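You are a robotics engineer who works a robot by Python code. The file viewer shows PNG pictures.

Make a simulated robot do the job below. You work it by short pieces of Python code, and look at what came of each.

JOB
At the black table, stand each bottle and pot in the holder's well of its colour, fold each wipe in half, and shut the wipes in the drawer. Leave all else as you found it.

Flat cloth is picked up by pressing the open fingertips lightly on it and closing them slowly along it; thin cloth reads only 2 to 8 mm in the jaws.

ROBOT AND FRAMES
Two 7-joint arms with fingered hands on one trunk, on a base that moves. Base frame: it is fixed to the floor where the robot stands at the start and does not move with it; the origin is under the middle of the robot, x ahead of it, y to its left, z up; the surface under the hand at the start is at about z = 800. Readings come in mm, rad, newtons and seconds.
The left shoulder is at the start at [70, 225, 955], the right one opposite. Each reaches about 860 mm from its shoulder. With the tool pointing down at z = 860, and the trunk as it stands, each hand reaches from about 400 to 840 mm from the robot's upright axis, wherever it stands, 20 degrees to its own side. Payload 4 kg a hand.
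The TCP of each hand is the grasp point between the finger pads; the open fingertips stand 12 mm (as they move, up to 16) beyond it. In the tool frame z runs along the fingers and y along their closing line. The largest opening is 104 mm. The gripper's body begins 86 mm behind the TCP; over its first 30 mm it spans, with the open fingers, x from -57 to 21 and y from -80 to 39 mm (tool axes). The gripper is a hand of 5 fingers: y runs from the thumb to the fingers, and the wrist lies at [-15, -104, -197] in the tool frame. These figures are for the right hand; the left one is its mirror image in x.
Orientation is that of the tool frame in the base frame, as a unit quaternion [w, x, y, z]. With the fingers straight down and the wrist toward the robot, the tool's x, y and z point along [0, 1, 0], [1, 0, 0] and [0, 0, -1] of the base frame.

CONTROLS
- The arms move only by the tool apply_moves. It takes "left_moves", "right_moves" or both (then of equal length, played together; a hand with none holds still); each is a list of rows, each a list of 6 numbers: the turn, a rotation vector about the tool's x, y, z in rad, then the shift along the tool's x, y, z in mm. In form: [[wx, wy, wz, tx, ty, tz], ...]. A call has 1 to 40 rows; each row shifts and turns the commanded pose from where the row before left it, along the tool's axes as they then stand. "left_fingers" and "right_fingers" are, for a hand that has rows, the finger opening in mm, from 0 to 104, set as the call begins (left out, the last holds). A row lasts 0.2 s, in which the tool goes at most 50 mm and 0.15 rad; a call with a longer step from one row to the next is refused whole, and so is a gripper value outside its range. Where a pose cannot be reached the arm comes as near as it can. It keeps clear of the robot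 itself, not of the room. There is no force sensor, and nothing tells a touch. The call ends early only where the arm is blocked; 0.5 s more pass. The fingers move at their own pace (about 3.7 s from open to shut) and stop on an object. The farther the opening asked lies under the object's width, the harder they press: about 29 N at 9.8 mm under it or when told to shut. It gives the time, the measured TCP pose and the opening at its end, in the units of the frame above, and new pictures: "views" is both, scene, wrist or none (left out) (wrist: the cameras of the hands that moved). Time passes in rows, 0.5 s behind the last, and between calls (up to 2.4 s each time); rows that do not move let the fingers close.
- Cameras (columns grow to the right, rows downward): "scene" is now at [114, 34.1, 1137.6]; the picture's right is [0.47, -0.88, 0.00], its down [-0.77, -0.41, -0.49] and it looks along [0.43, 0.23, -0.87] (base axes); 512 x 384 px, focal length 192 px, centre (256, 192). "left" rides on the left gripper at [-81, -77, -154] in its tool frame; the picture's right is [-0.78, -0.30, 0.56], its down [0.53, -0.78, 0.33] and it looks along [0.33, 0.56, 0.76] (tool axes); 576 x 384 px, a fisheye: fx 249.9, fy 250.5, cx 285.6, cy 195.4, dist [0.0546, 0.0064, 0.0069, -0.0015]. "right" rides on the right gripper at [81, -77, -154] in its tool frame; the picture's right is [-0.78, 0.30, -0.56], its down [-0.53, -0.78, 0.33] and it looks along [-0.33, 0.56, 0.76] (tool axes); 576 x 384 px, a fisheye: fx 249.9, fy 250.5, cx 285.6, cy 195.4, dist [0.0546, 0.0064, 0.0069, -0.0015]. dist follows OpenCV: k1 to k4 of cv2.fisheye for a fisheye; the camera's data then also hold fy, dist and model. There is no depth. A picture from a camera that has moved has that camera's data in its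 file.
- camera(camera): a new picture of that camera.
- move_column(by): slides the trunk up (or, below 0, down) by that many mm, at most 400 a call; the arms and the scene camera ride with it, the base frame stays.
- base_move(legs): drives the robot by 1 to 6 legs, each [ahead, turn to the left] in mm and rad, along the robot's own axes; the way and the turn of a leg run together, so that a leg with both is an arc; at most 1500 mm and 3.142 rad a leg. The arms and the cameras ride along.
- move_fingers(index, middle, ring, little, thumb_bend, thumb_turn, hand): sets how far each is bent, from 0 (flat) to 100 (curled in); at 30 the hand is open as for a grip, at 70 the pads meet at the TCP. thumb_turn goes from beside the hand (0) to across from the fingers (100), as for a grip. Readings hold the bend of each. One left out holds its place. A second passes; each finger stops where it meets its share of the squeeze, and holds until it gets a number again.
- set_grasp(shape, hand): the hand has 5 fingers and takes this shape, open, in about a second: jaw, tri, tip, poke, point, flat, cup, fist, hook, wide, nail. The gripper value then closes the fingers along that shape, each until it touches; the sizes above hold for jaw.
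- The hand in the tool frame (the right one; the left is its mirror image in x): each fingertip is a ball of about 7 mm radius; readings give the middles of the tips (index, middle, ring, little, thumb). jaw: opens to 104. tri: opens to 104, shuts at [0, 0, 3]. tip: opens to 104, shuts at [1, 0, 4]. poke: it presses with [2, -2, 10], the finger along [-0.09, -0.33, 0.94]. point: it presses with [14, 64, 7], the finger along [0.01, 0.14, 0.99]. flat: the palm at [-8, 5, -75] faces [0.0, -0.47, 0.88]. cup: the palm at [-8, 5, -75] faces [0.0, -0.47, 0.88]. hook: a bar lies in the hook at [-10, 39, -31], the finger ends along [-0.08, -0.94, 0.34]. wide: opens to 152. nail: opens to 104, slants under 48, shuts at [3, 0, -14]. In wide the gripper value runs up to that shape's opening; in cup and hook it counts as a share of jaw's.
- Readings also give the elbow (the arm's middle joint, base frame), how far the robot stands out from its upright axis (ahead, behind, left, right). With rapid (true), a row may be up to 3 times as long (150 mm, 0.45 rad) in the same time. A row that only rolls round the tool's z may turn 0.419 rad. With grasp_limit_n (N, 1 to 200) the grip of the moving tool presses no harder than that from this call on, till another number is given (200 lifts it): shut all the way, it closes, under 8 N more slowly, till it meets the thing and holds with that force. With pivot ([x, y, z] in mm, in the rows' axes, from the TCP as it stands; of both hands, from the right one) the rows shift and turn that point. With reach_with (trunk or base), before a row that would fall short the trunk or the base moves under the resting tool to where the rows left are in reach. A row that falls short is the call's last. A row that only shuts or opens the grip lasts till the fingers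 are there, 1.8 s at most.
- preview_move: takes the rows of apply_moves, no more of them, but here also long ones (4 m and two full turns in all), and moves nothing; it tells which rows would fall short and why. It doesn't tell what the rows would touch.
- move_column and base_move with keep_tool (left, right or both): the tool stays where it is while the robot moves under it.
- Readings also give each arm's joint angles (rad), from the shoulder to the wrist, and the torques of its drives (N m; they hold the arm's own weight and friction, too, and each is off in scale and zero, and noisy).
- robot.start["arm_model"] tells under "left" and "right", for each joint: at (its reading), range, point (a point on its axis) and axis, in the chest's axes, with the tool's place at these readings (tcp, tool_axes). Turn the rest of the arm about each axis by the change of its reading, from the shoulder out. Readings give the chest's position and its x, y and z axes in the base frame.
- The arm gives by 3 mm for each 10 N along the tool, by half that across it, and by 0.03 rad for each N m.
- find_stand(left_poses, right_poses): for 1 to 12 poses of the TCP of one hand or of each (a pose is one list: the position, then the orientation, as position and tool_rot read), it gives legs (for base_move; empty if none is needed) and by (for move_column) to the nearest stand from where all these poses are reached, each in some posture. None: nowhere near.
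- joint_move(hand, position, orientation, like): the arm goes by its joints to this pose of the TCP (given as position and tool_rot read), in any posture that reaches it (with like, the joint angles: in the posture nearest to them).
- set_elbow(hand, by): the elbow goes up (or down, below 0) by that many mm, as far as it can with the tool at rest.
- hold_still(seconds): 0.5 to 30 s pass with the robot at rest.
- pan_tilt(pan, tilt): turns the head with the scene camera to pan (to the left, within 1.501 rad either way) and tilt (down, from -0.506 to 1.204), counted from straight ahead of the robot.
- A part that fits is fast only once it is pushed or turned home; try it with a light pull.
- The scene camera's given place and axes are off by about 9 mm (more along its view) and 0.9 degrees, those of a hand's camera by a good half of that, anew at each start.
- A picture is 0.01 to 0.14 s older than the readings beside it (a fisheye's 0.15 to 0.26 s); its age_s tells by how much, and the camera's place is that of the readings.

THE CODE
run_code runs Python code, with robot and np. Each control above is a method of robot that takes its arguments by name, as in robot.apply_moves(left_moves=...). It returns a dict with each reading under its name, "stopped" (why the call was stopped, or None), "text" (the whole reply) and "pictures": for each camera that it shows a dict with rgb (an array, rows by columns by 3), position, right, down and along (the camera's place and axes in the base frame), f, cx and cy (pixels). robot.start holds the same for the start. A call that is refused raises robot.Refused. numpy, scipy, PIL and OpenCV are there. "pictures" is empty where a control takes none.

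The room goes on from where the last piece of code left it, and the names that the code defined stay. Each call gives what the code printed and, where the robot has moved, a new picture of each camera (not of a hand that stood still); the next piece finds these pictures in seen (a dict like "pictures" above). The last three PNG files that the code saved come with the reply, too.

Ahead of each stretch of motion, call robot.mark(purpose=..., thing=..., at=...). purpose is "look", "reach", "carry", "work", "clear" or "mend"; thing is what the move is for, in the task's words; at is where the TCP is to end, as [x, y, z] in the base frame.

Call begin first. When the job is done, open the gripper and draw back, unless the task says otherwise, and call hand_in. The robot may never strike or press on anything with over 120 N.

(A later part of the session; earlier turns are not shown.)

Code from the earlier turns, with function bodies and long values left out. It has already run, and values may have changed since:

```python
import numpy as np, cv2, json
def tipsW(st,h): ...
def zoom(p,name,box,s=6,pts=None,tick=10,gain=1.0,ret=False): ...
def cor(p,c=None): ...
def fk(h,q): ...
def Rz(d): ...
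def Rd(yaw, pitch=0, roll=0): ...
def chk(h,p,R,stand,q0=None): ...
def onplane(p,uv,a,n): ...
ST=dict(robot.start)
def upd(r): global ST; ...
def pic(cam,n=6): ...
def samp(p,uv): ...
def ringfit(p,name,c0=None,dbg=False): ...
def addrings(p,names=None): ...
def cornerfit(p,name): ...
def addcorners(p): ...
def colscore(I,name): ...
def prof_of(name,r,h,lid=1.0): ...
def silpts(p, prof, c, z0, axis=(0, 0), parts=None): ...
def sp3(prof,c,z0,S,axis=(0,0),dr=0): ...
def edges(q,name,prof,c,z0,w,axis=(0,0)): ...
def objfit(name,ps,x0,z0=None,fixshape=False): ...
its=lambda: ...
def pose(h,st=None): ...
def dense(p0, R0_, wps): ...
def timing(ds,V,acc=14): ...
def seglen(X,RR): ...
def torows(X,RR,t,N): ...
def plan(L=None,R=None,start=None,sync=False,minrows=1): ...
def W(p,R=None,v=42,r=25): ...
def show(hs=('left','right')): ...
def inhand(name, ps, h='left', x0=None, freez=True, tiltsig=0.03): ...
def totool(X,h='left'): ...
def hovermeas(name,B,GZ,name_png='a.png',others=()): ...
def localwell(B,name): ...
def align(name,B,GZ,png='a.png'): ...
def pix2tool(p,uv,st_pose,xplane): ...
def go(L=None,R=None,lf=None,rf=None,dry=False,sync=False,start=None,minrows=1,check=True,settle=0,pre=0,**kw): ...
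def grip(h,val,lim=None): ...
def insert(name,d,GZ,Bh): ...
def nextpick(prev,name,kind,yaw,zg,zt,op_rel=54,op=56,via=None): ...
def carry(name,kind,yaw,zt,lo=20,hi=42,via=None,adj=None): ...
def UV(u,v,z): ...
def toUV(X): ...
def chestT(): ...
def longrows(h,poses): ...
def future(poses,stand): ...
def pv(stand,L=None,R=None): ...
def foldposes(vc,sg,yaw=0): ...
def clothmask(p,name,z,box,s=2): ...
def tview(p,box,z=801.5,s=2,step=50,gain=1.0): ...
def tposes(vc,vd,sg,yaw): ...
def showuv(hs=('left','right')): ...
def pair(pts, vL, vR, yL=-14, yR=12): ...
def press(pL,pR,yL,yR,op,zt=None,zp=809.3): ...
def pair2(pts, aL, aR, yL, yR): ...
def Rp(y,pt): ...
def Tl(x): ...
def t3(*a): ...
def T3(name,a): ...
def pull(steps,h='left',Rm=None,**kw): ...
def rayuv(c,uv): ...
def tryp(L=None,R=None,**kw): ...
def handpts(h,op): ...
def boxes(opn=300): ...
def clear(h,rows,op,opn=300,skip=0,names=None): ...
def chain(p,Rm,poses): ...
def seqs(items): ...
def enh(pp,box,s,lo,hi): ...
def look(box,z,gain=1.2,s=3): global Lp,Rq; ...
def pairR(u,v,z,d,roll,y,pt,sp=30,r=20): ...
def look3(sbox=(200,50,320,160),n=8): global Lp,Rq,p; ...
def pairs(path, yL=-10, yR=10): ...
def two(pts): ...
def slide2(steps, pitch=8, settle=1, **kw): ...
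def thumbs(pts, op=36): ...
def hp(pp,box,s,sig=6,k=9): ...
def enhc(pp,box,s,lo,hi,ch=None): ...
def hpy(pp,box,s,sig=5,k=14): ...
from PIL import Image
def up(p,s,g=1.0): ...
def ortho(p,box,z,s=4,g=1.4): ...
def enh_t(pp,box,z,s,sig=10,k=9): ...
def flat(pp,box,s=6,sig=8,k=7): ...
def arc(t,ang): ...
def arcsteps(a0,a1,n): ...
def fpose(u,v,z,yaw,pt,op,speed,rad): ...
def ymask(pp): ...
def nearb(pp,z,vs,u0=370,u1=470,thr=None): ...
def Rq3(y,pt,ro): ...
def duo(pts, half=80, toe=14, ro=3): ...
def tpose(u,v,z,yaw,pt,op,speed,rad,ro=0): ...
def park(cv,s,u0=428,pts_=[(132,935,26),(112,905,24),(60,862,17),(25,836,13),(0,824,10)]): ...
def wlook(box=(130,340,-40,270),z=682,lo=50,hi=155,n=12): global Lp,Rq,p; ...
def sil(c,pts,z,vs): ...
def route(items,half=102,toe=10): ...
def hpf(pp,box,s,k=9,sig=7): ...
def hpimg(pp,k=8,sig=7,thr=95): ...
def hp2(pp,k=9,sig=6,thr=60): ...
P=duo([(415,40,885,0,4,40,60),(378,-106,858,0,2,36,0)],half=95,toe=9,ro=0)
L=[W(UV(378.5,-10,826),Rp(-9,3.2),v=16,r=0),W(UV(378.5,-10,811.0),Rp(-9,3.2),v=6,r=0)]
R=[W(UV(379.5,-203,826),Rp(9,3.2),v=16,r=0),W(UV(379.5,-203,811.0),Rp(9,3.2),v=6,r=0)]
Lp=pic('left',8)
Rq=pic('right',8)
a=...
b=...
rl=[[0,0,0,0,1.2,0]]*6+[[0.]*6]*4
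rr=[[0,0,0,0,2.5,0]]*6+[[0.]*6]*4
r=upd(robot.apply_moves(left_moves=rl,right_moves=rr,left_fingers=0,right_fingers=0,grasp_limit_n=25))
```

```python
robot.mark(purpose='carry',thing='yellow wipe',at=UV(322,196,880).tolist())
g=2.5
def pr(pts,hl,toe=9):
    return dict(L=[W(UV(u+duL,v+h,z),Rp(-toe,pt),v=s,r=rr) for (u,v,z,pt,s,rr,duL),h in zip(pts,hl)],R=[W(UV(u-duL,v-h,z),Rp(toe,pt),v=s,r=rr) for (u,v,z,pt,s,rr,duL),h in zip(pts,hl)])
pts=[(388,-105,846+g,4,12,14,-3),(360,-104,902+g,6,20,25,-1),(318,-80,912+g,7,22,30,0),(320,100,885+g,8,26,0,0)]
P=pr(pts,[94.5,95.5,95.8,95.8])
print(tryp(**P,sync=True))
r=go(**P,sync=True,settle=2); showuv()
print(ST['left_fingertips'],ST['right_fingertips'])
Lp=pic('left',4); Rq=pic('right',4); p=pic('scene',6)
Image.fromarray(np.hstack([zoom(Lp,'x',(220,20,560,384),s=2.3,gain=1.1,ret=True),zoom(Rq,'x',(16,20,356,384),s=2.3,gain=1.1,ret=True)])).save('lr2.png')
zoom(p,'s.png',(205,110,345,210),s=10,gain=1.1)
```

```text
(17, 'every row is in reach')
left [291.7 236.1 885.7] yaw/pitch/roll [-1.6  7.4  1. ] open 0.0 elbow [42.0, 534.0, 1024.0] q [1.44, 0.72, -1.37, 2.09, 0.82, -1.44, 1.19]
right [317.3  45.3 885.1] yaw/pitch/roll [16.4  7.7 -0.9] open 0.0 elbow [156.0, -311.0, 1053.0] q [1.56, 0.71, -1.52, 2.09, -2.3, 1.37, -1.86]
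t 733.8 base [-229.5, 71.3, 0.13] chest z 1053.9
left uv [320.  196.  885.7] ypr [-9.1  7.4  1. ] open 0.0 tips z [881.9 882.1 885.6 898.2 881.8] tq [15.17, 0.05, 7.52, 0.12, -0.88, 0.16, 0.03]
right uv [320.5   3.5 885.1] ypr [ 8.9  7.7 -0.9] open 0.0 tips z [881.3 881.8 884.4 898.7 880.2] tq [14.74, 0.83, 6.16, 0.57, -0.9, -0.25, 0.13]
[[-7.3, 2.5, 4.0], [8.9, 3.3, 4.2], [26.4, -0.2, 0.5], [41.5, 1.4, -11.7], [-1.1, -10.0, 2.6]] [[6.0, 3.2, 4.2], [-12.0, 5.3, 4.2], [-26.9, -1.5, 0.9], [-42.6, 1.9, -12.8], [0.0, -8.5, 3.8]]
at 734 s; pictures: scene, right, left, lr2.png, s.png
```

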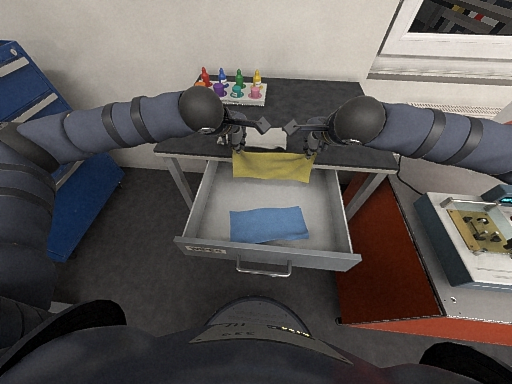

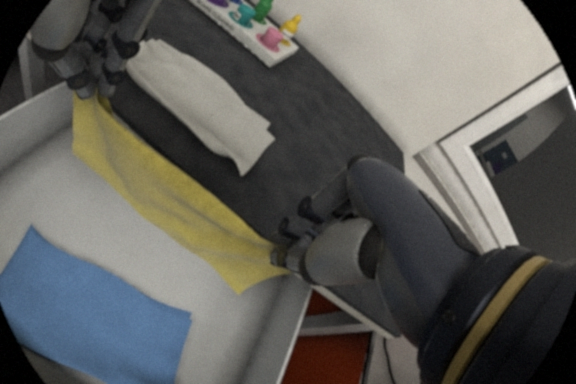

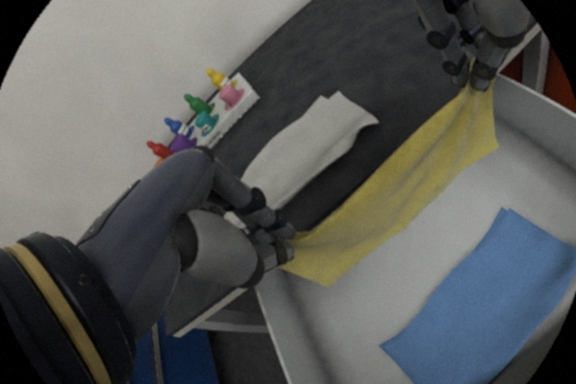

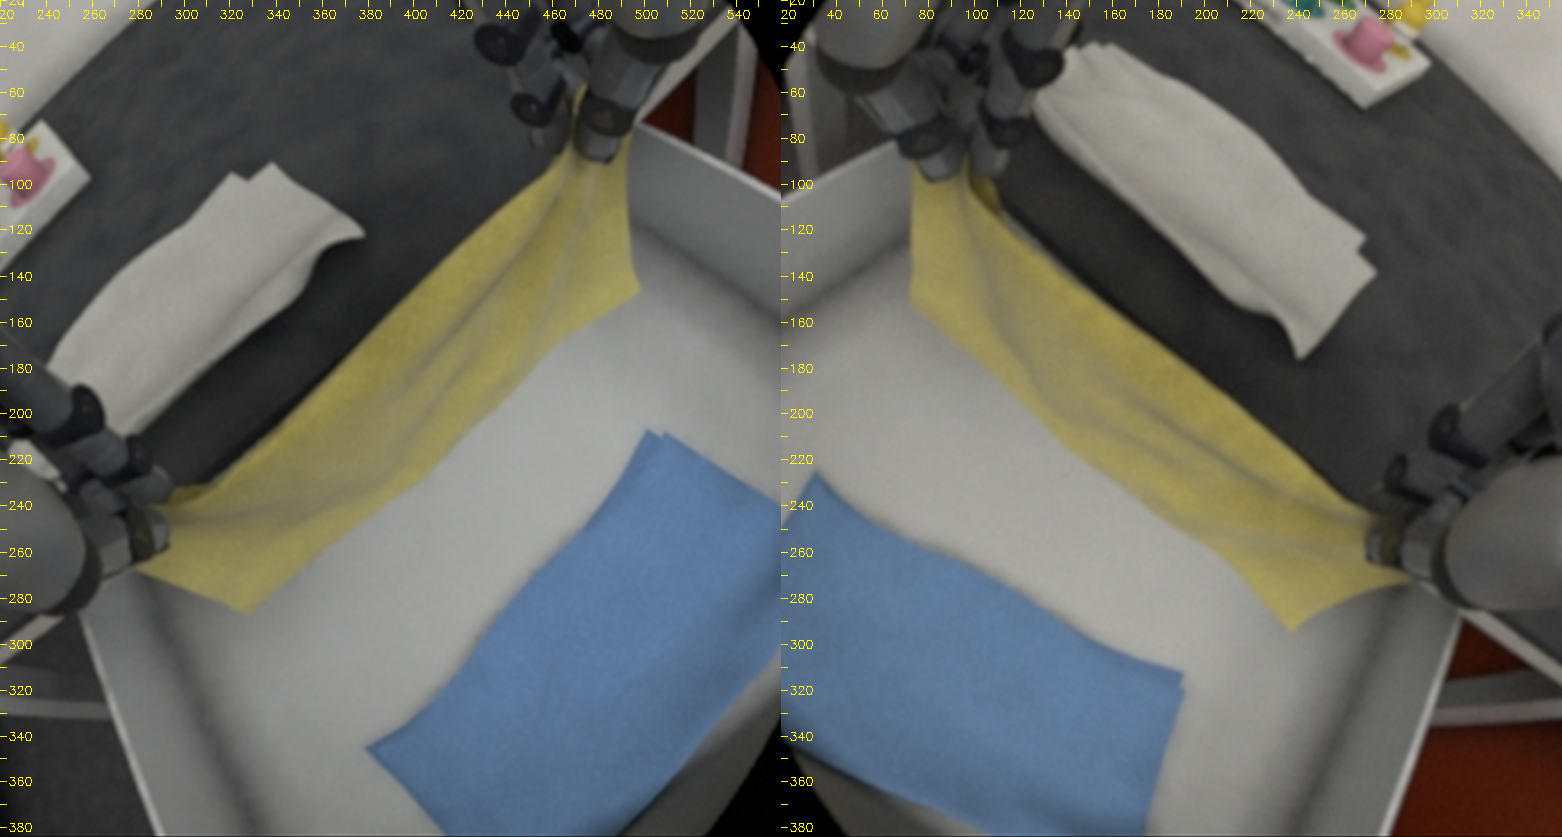

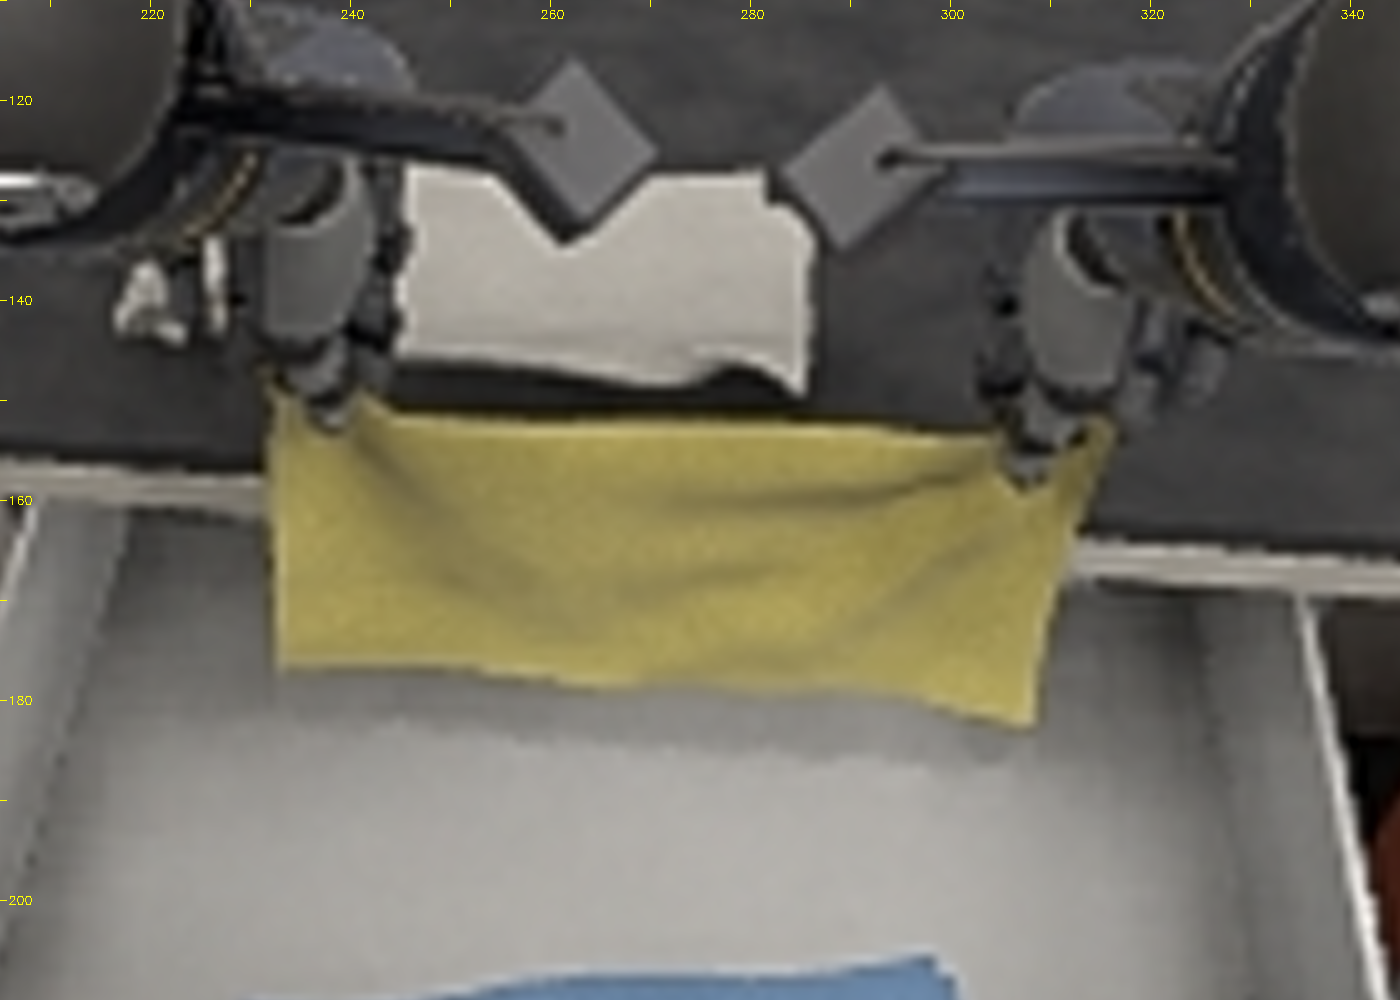

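```python
cL,cR,cS=cor(Lp),cor(Rq),cor(p)
T3('near left',[(cL,(327,287)),(cR,(72,152)),(cS,(232.7,176.7))])
T3('near right',[(cL,(499,147)),(cR,(239,294)),(cS,(308.3,183))])
pts=[(328,100,815,9,24,16,0),(322,100,788,10,16,12,0),(288,100,762,11,15,16,0),(246,100,728,11,15,16,0),(215,100,706,10,12,8,0),(203,100,699,9,9,0,0)]
P=pr(pts,[96]*6)
print(tryp(**P,sync=True))
pl=plan(P['L'],P['R'],None,True,1)
for h in ('left','right'): print(h,clear(h,pl[h][0],0))
```

```text
near left [314.7 223.9 762.7] [[0.2, 0.3], [0.3, 0.5], [-0.1, -0.2]]
near right [309.6 -24.4 766.2] [[-0.6, -0.6], [-0.4, 0.7], [-0.0, 0.0]]
(17, 'every row is in reach')
left {'front': (20.5, 16, [-0.0, -60.0, -100.0]), 'floor': (13.8, 16, [-0.0, -8.0, 3.0]), 'table': (12.6, 4, [43.0, 35.0, -14.0])}
right {'front': (20.5, 16, [0.0, -60.0, -100.0]), 'floor': (13.8, 16, [0.0, -8.0, 3.0]), 'table': (12.6, 4, [-43.0, 35.0, -14.0])}
at 734 s; pictures: scene
```

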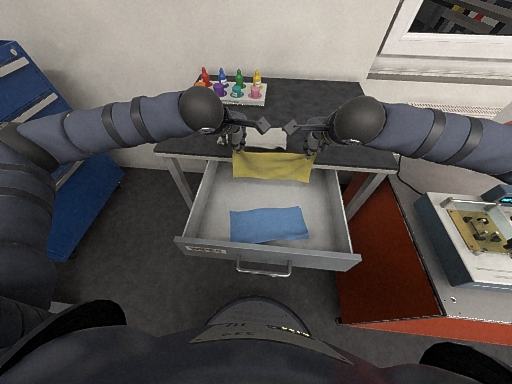

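```python
robot.mark(purpose='carry',thing='yellow wipe',at=UV(194,196,700).tolist())
pts=[(330,100,822,12,22,12,0),(323,100,799,13,14,10,0),(282,100,772,13,15,16,0),(238,100,736,11,15,16,0),(208,100,709,8,12,8,0),(194,100,700,7,9,0,0)]
P=pr(pts,[96]*6)
pl=plan(P['L'],P['R'],None,True,1)
for h in ('left','right'): print(h,clear(h,pl[h][0],0))
r=go(**P,sync=True,settle=1); showuv()
look((120,370,-70,270),680,gain=1.0,s=2.7)
```

```text
left {'front': (18.0, 17, [-0.0, -60.0, -100.0]), 'floor': (15.1, 17, [-0.0, -8.0, 3.0]), 'table': (19.6, 5, [43.0, 35.0, -14.0])}
right {'front': (18.0, 17, [0.0, -60.0, -100.0]), 'floor': (15.1, 17, [0.0, -8.0, 3.0]), 'table': (19.6, 5, [-43.0, 35.0, -14.0])}
left [167.3 219.9 699.8] yaw/pitch/roll [-1.6  7.3  1.1] open 0.0 elbow [-8.0, 540.0, 917.0] q [1.0, 0.77, -1.68, 2.32, 0.15, -1.44, 1.52]
right [192.2  27.9 699.4] yaw/pitch/roll [16.8  7.3 -1.4] open 0.0 elbow [183.0, -250.0, 1058.0] q [1.63, 0.49, -2.35, 2.31, -2.87, 1.33, -1.03]
t 738.3 base [-229.5, 71.3, 0.132] chest z 1054.6
left uv [194.6 196.2 699.8] ypr [-9.1  7.3  1.1] open 0.0 tips z [696.  696.2 699.8 712.4 695.9] tq [10.99, 1.63, 5.54, 3.25, -0.86, -0.03, -0.05]
right uv [194.2   2.6 699.4] ypr [ 9.3  7.3 -1.4] open 0.0 tips z [695.5 696.2 699.  713.4 694.5] tq [13.02, -0.48, 4.43, 2.04, -0.45, 0.4, 0.08]
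at 738 s; pictures: scene, right, left, t.png, lr.png
```

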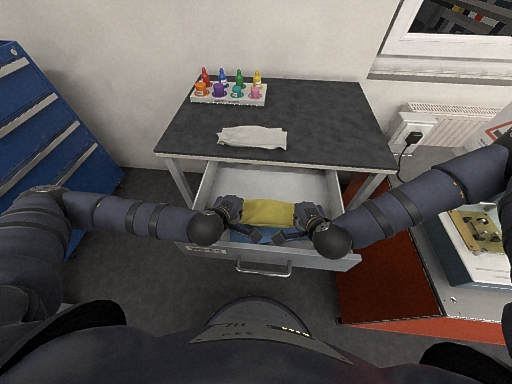

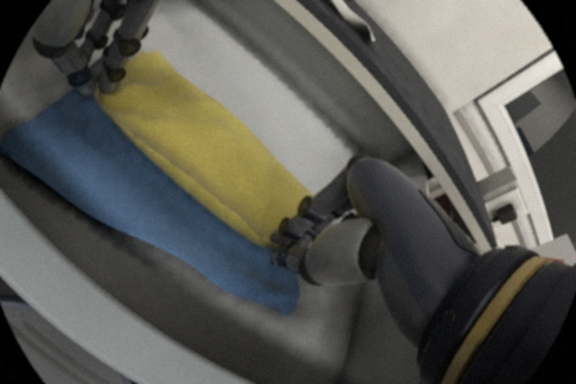

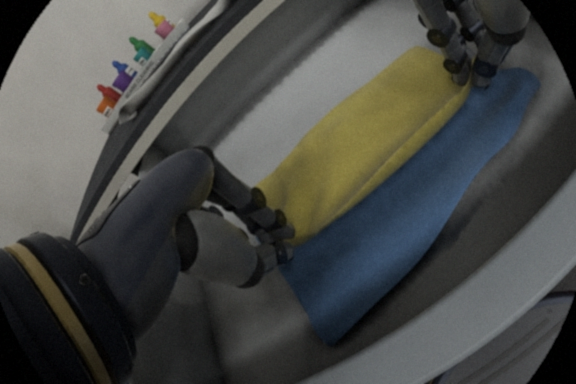

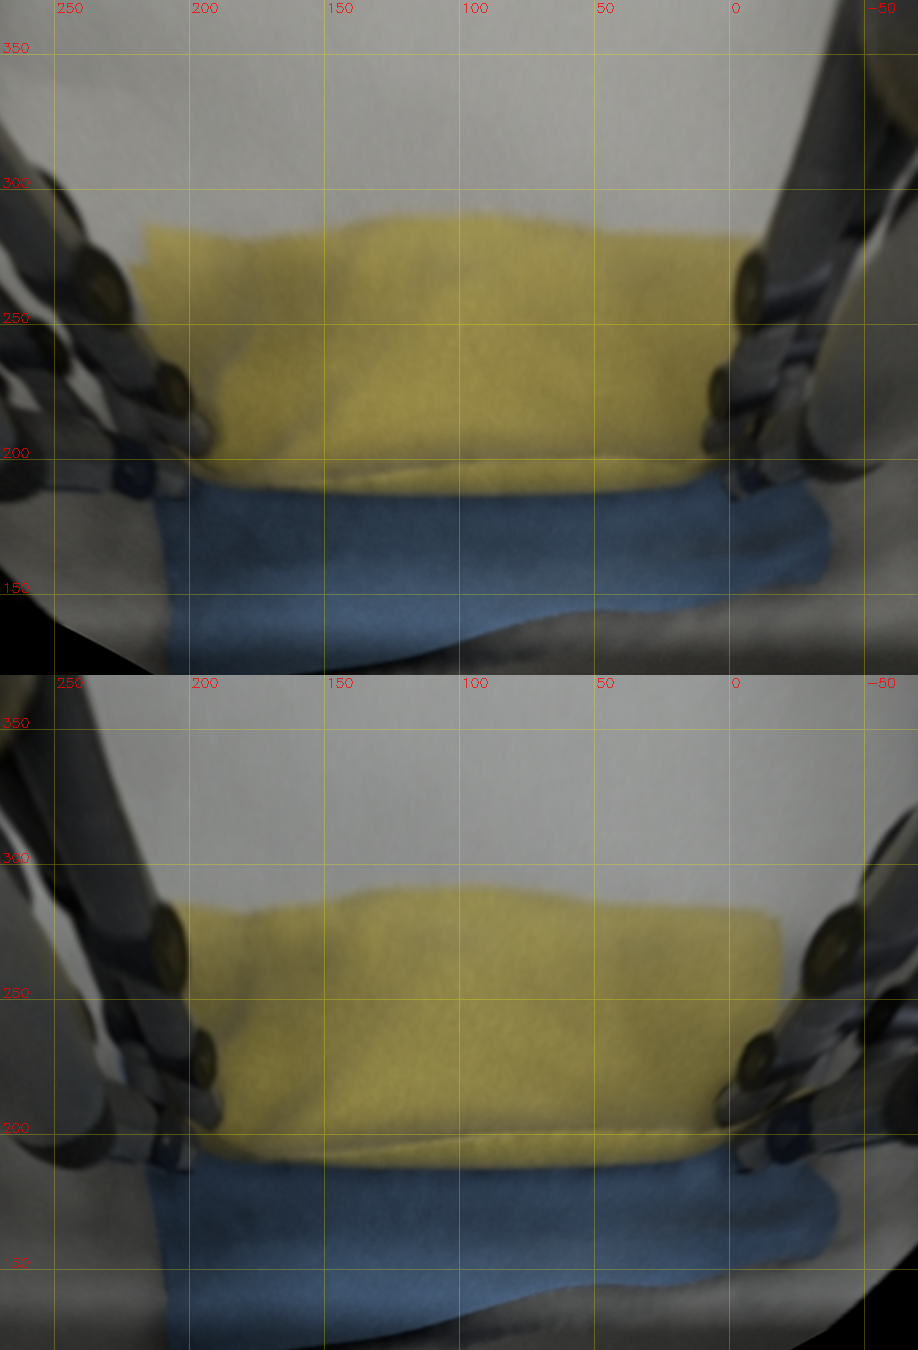

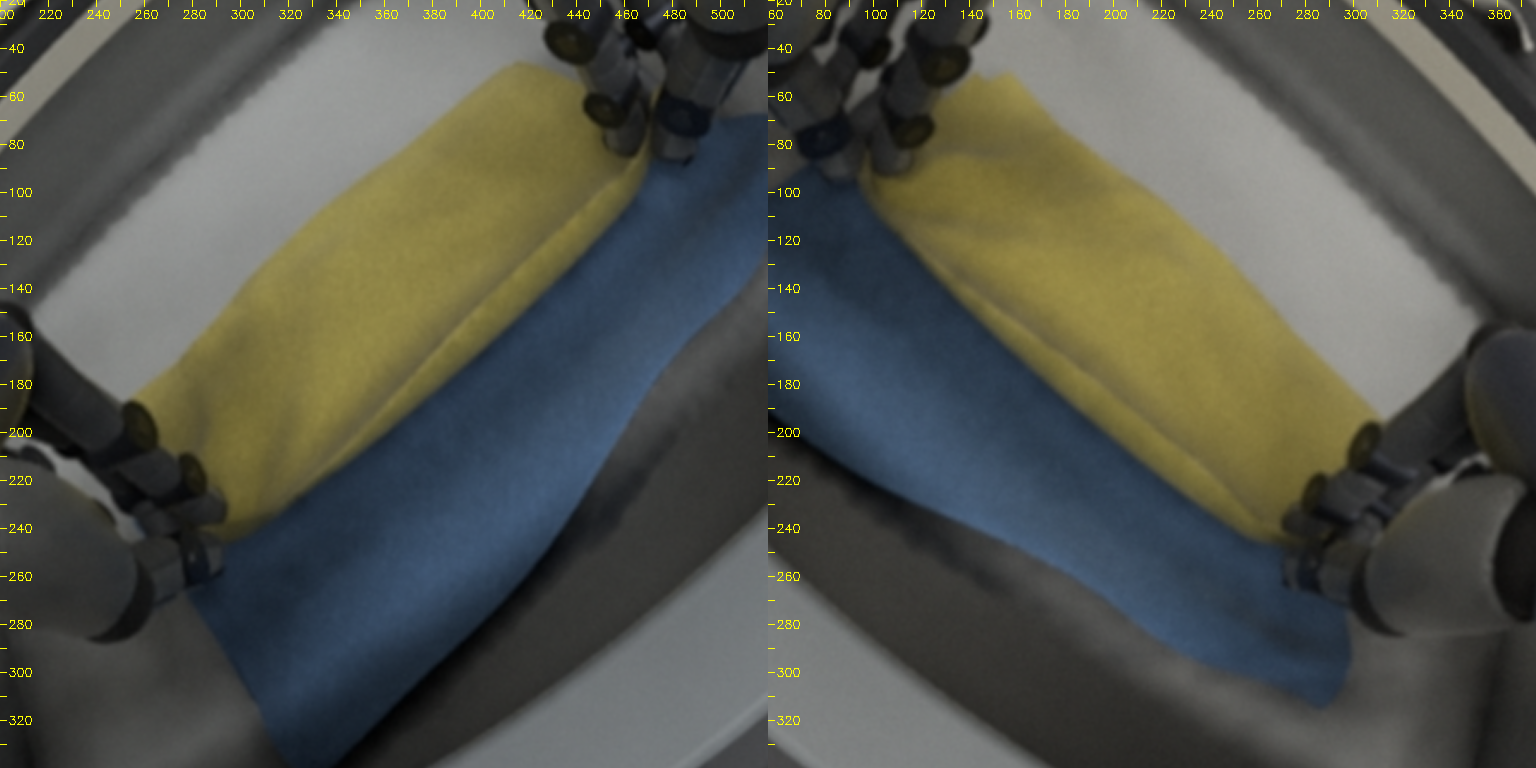

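```python
robot.mark(purpose='clear',thing='yellow wipe',at=UV(235,200,835).tolist())
pts=[(192,100,706,7,6,4,0),(190,100,745,5,18,20,0),(235,104,835,3,30,0,0)]
P=pr(pts,[96]*3)
pl=plan(P['L'],P['R'],None,True,1)
for h in ('left','right'): print(h,clear(h,pl[h][0],36))
r=go(**P,sync=True,lf=38,rf=38,pre=3,settle=1); showuv()
look((90,370,-70,270),679,gain=1.0,s=2.4)
```

```text
left {'front': (19.9, 0, [-0.0, -60.0, -100.0]), 'floor': (17.1, 0, [-0.0, -26.0, 3.0])}
right {'front': (19.7, 0, [0.0, -60.0, -100.0]), 'floor': (17.0, 0, [0.0, -26.0, 3.0])}
left [207.2 228.3 835.3] yaw/pitch/roll [-1.5  2.9  0.4] open 37.4 elbow [23.0, 546.0, 995.0] q [1.32, 0.78, -1.41, 2.34, 0.75, -1.54, 1.35]
right [232.5  38.8 835.8] yaw/pitch/roll [16.3  2.6 -0.4] open 36.9 elbow [151.0, -291.0, 1150.0] q [1.96, 0.62, -2.08, 2.31, -2.26, 1.18, -1.4]
t 742.1 base [-229.5, 71.3, 0.132] chest z 1054.3
left uv [235.2 199.3 835.3] ypr [-9.   2.9  0.4] open 37.4 tips z [833.1 833.2 836.5 849.3 830.9] tq [13.39, 1.18, 6.73, 1.34, -0.94, 0.13, 0.06]
right uv [235.6   8.1 835.8] ypr [ 8.8  2.6 -0.4] open 36.9 tips z [832.4 832.9 837.  848.7 831.3] tq [13.21, -0.75, 5.33, -0.44, -0.78, 0.09, 0.23]
at 742 s; pictures: scene, right, left, t.png, lr.png
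```

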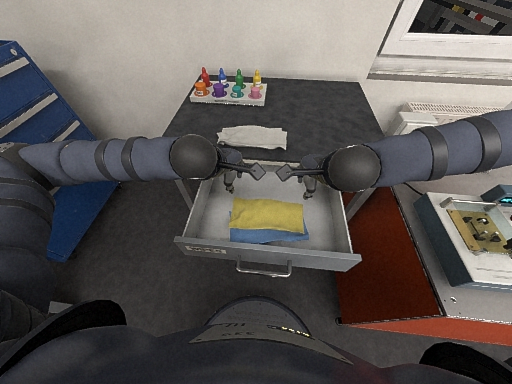

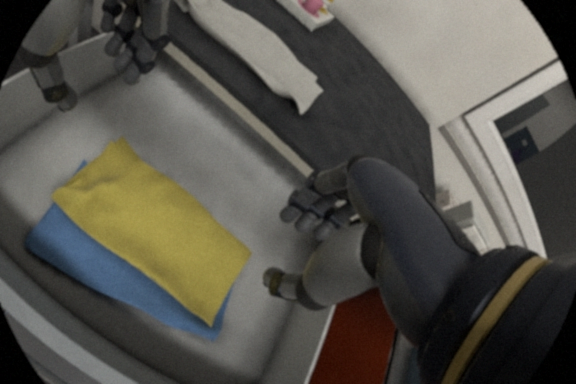

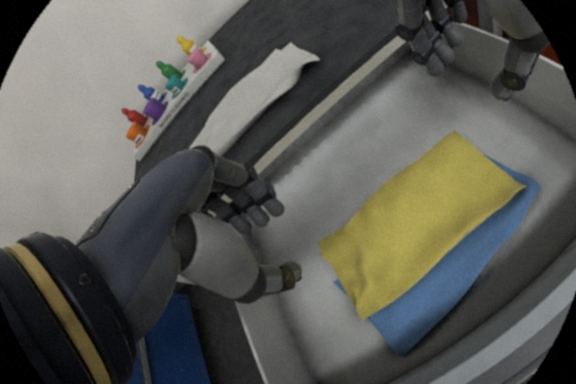

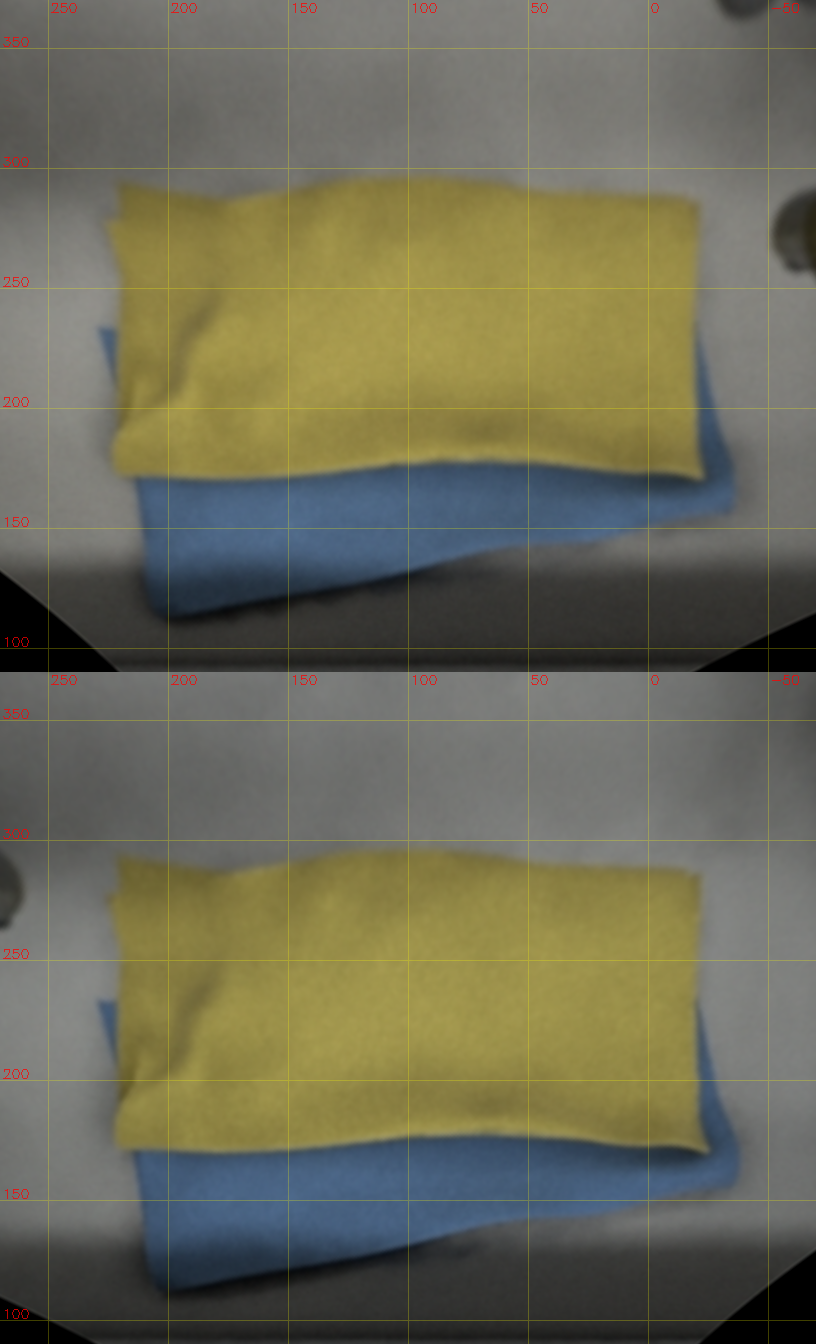

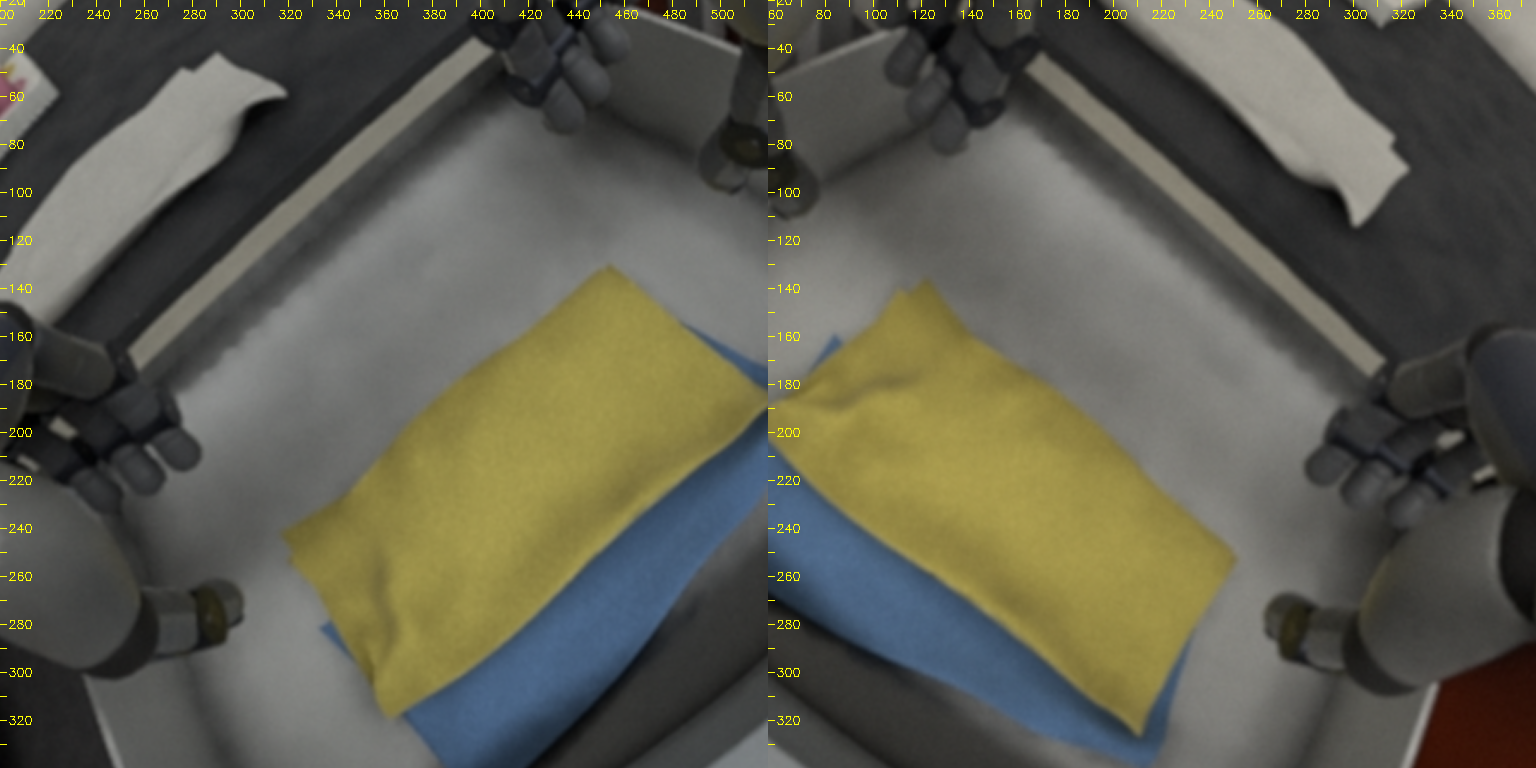

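```python
robot.mark(purpose='reach',thing='white wipe',at=UV(493.5,272,811).tolist())
L=[W(UV(350,235,885),Rp(-8,3),v=40,r=60),W(UV(490,271,858),Rp(-8,0),v=40,r=24),W(UV(493.5,272,823),Rp(-8,0),v=18,r=0),W(UV(493.5,272,810.9),Rp(-8,0),v=6,r=0)]
R=[W(UV(348,40,885),Rp(8,3),v=40,r=60),W(UV(487,72,858),Rp(8,1.1),v=40,r=24),W(UV(490.5,73,823),Rp(8,1.1),v=18,r=0),W(UV(490.5,73,811.4),Rp(8,1.1),v=6,r=0)]
print(tryp(L,R,sync=True))
r=go(L,R,sync=True,lf=34,rf=34,settle=1); showuv()
for h in ('left','right'): print(h,np.array([toUV(x) for x in tipsW(ST,h)]).round(1).tolist())
look((370,620,0,350),802,gain=1.1,s=2.6)
```

```text
(13, 'every row is in reach')
left [453.1 335.1 813.3] yaw/pitch/roll [-0.5 -0.   0.3] open 35.5 elbow [74.0, 493.0, 999.0] q [1.37, 0.56, -1.35, 1.25, 1.02, -1.07, 0.61]
right [476.7 137.2 814.3] yaw/pitch/roll [15.9  1.5 -0.3] open 33.5 elbow [197.0, -145.0, 1093.0] q [1.72, 0.18, -2.0, 1.12, -1.84, 0.83, -2.12]
t 745.0 base [-229.5, 71.3, 0.13] chest z 1053.8
left uv [493.  273.1 813.3] ypr [-8.  -0.   0.3] open 35.5 tips z [809.4 809.  813.2 825.8 810.4] tq [17.63, 0.73, 6.51, 0.77, -0.4, 0.36, 0.01]
right uv [490.5  73.8 814.3] ypr [ 8.4  1.5 -0.3] open 33.5 tips z [810.7 811.6 814.5 827.3 810.6] tq [17.28, -0.57, 3.64, -1.37, -0.28, -0.33, 0.17]
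left [[515.6, 263.5, 809.4], [518.4, 280.8, 809.0], [520.9, 297.1, 813.2], [526.1, 311.5, 825.8], [468.8, 276.7, 810.4]]
right [[513.9, 83.1, 810.7], [516.2, 66.1, 811.6], [519.8, 49.7, 814.5], [522.3, 34.7, 827.3], [466.1, 70.1, 810.6]]
at 745 s; pictures: scene, right, left, t.png, lr.png
```

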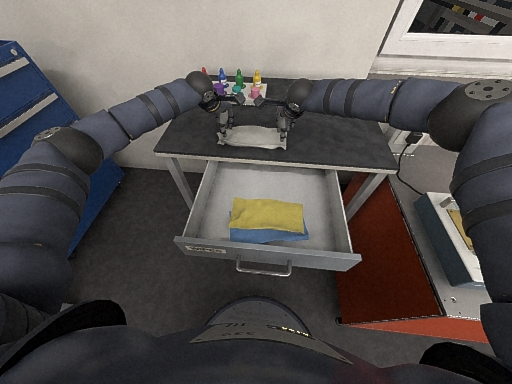

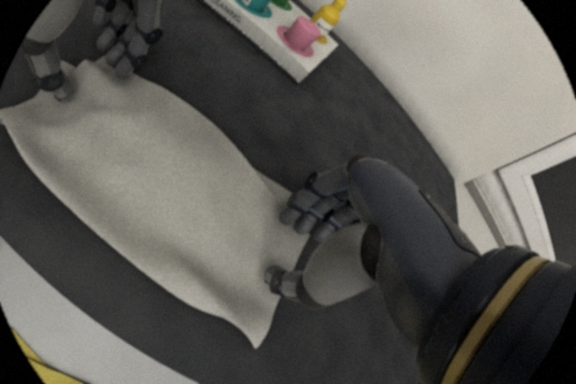

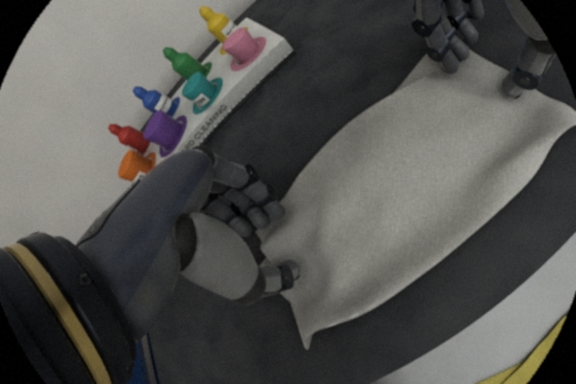

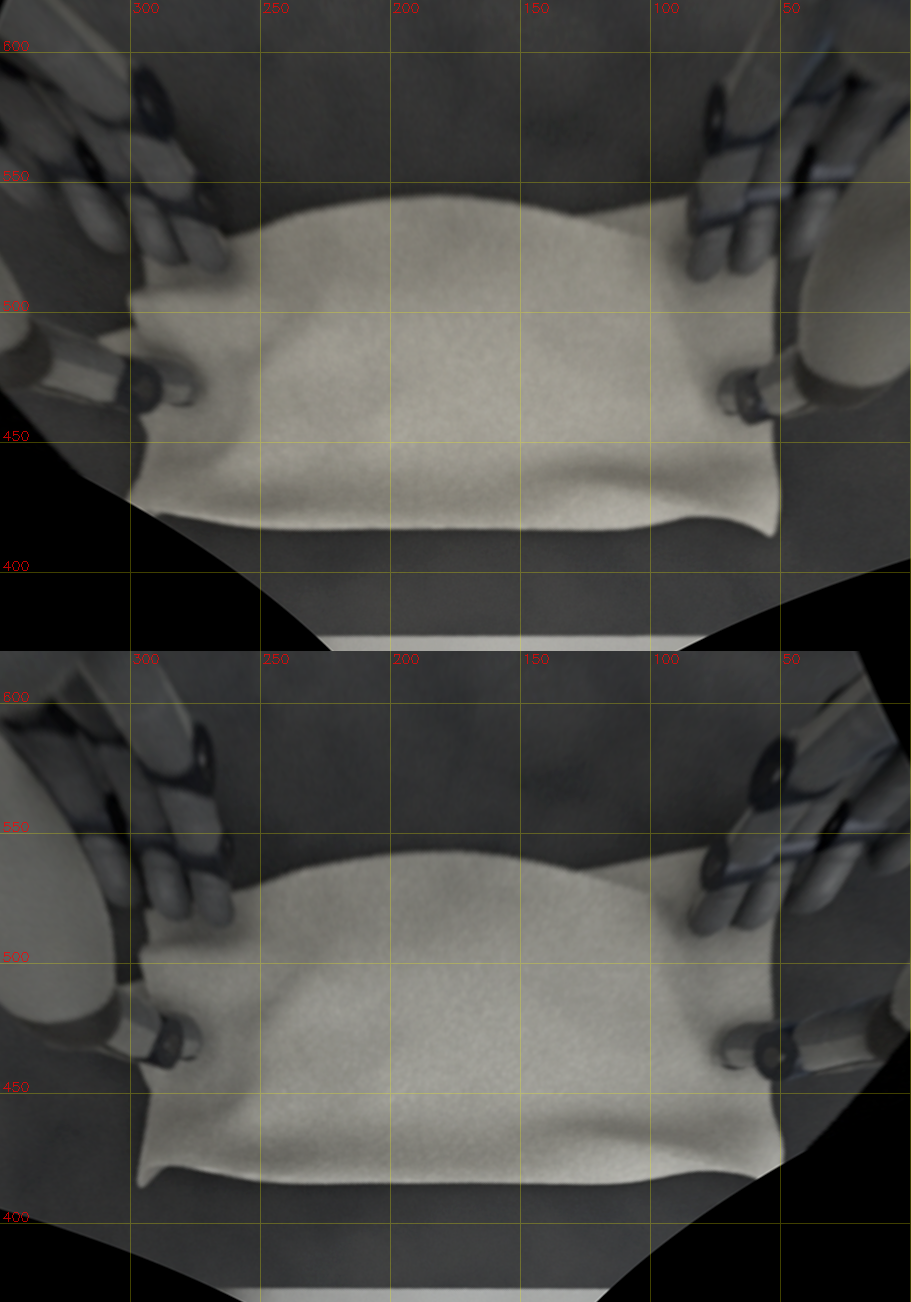

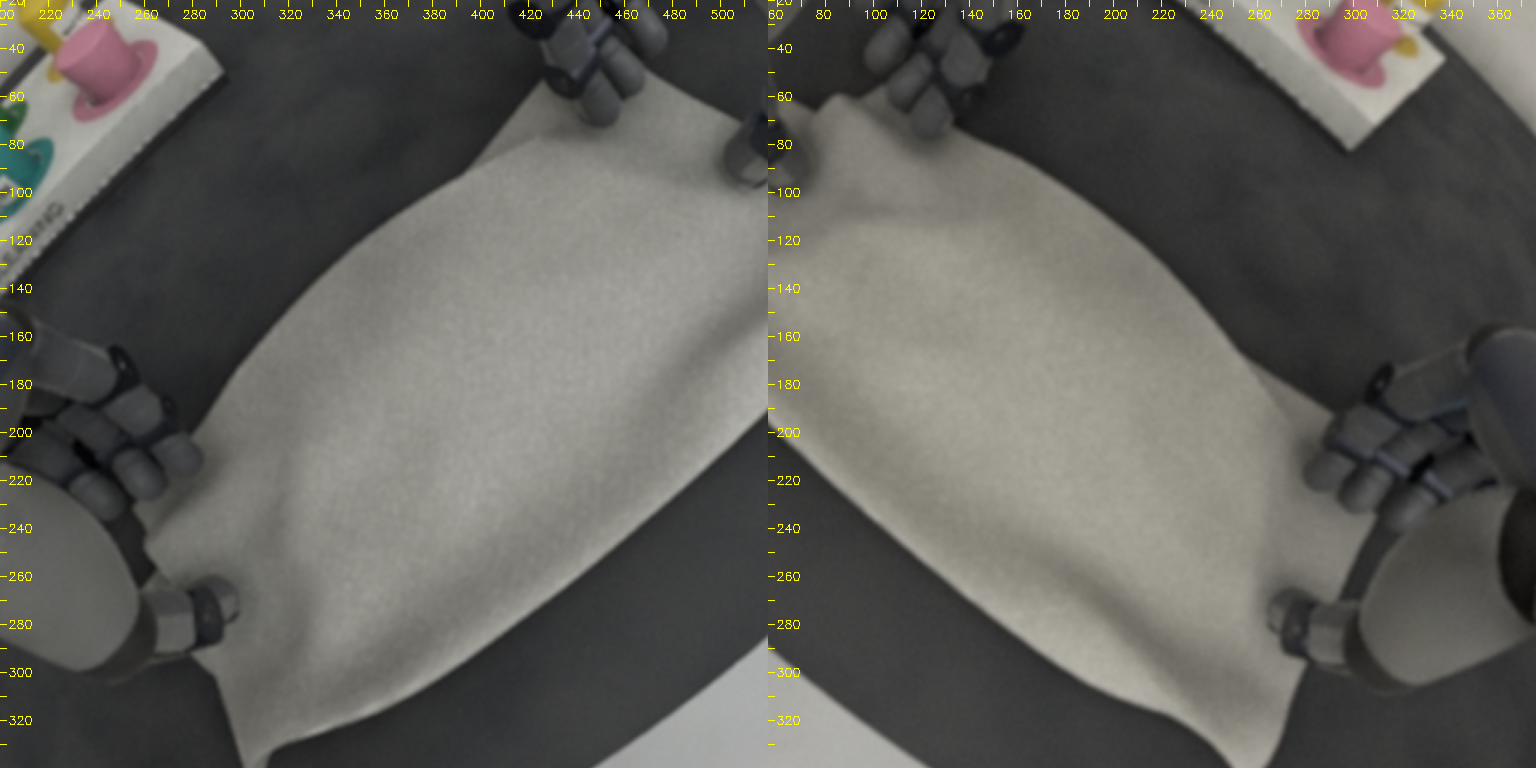

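```python
robot.mark(purpose='work',thing='white wipe',at=UV(509,271,812).tolist())
rows=[[0,0,0,0,2.4,0]]*6+[[0,0,0,0,1.0,0]]+[[0.]*6]*4
r=upd(robot.apply_moves(left_moves=rows,right_moves=rows,left_fingers=0,right_fingers=0,grasp_limit_n=25)); print(r['stopped']); showuv()
print(ST['left_fingertips'],ST['right_fingertips'])
look((370,620,0,350),802,gain=1.1,s=2.6)
```

```text
None
left uv [508.7 270.7 814.3] ypr [-8.  -0.   0.3] open 0.0 tips z [811.1 810.  815.2 827.1 811.7] tq [16.36, 0.52, 5.08, 0.95, -0.25, 0.33, 0.0]
right uv [505.3  75.8 814.3] ypr [ 8.4  1.5 -0.3] open 0.0 tips z [810.3 810.6 814.9 826.9 811.2] tq [18.48, 0.01, 3.74, -1.38, -0.19, -0.37, 0.16]
[[-6.2, -1.3, 3.2], [7.5, 0.1, 4.3], [27.7, -0.2, -0.7], [42.8, 1.3, -12.6], [-1.3, -12.8, 2.6]] [[7.3, 0.4, 4.0], [-7.7, 0.9, 3.8], [-28.2, -1.1, -0.5], [-42.5, 2.0, -12.3], [-0.3, -10.1, 2.8]]
at 748 s; pictures: scene, right, left, t.png, lr.png
```

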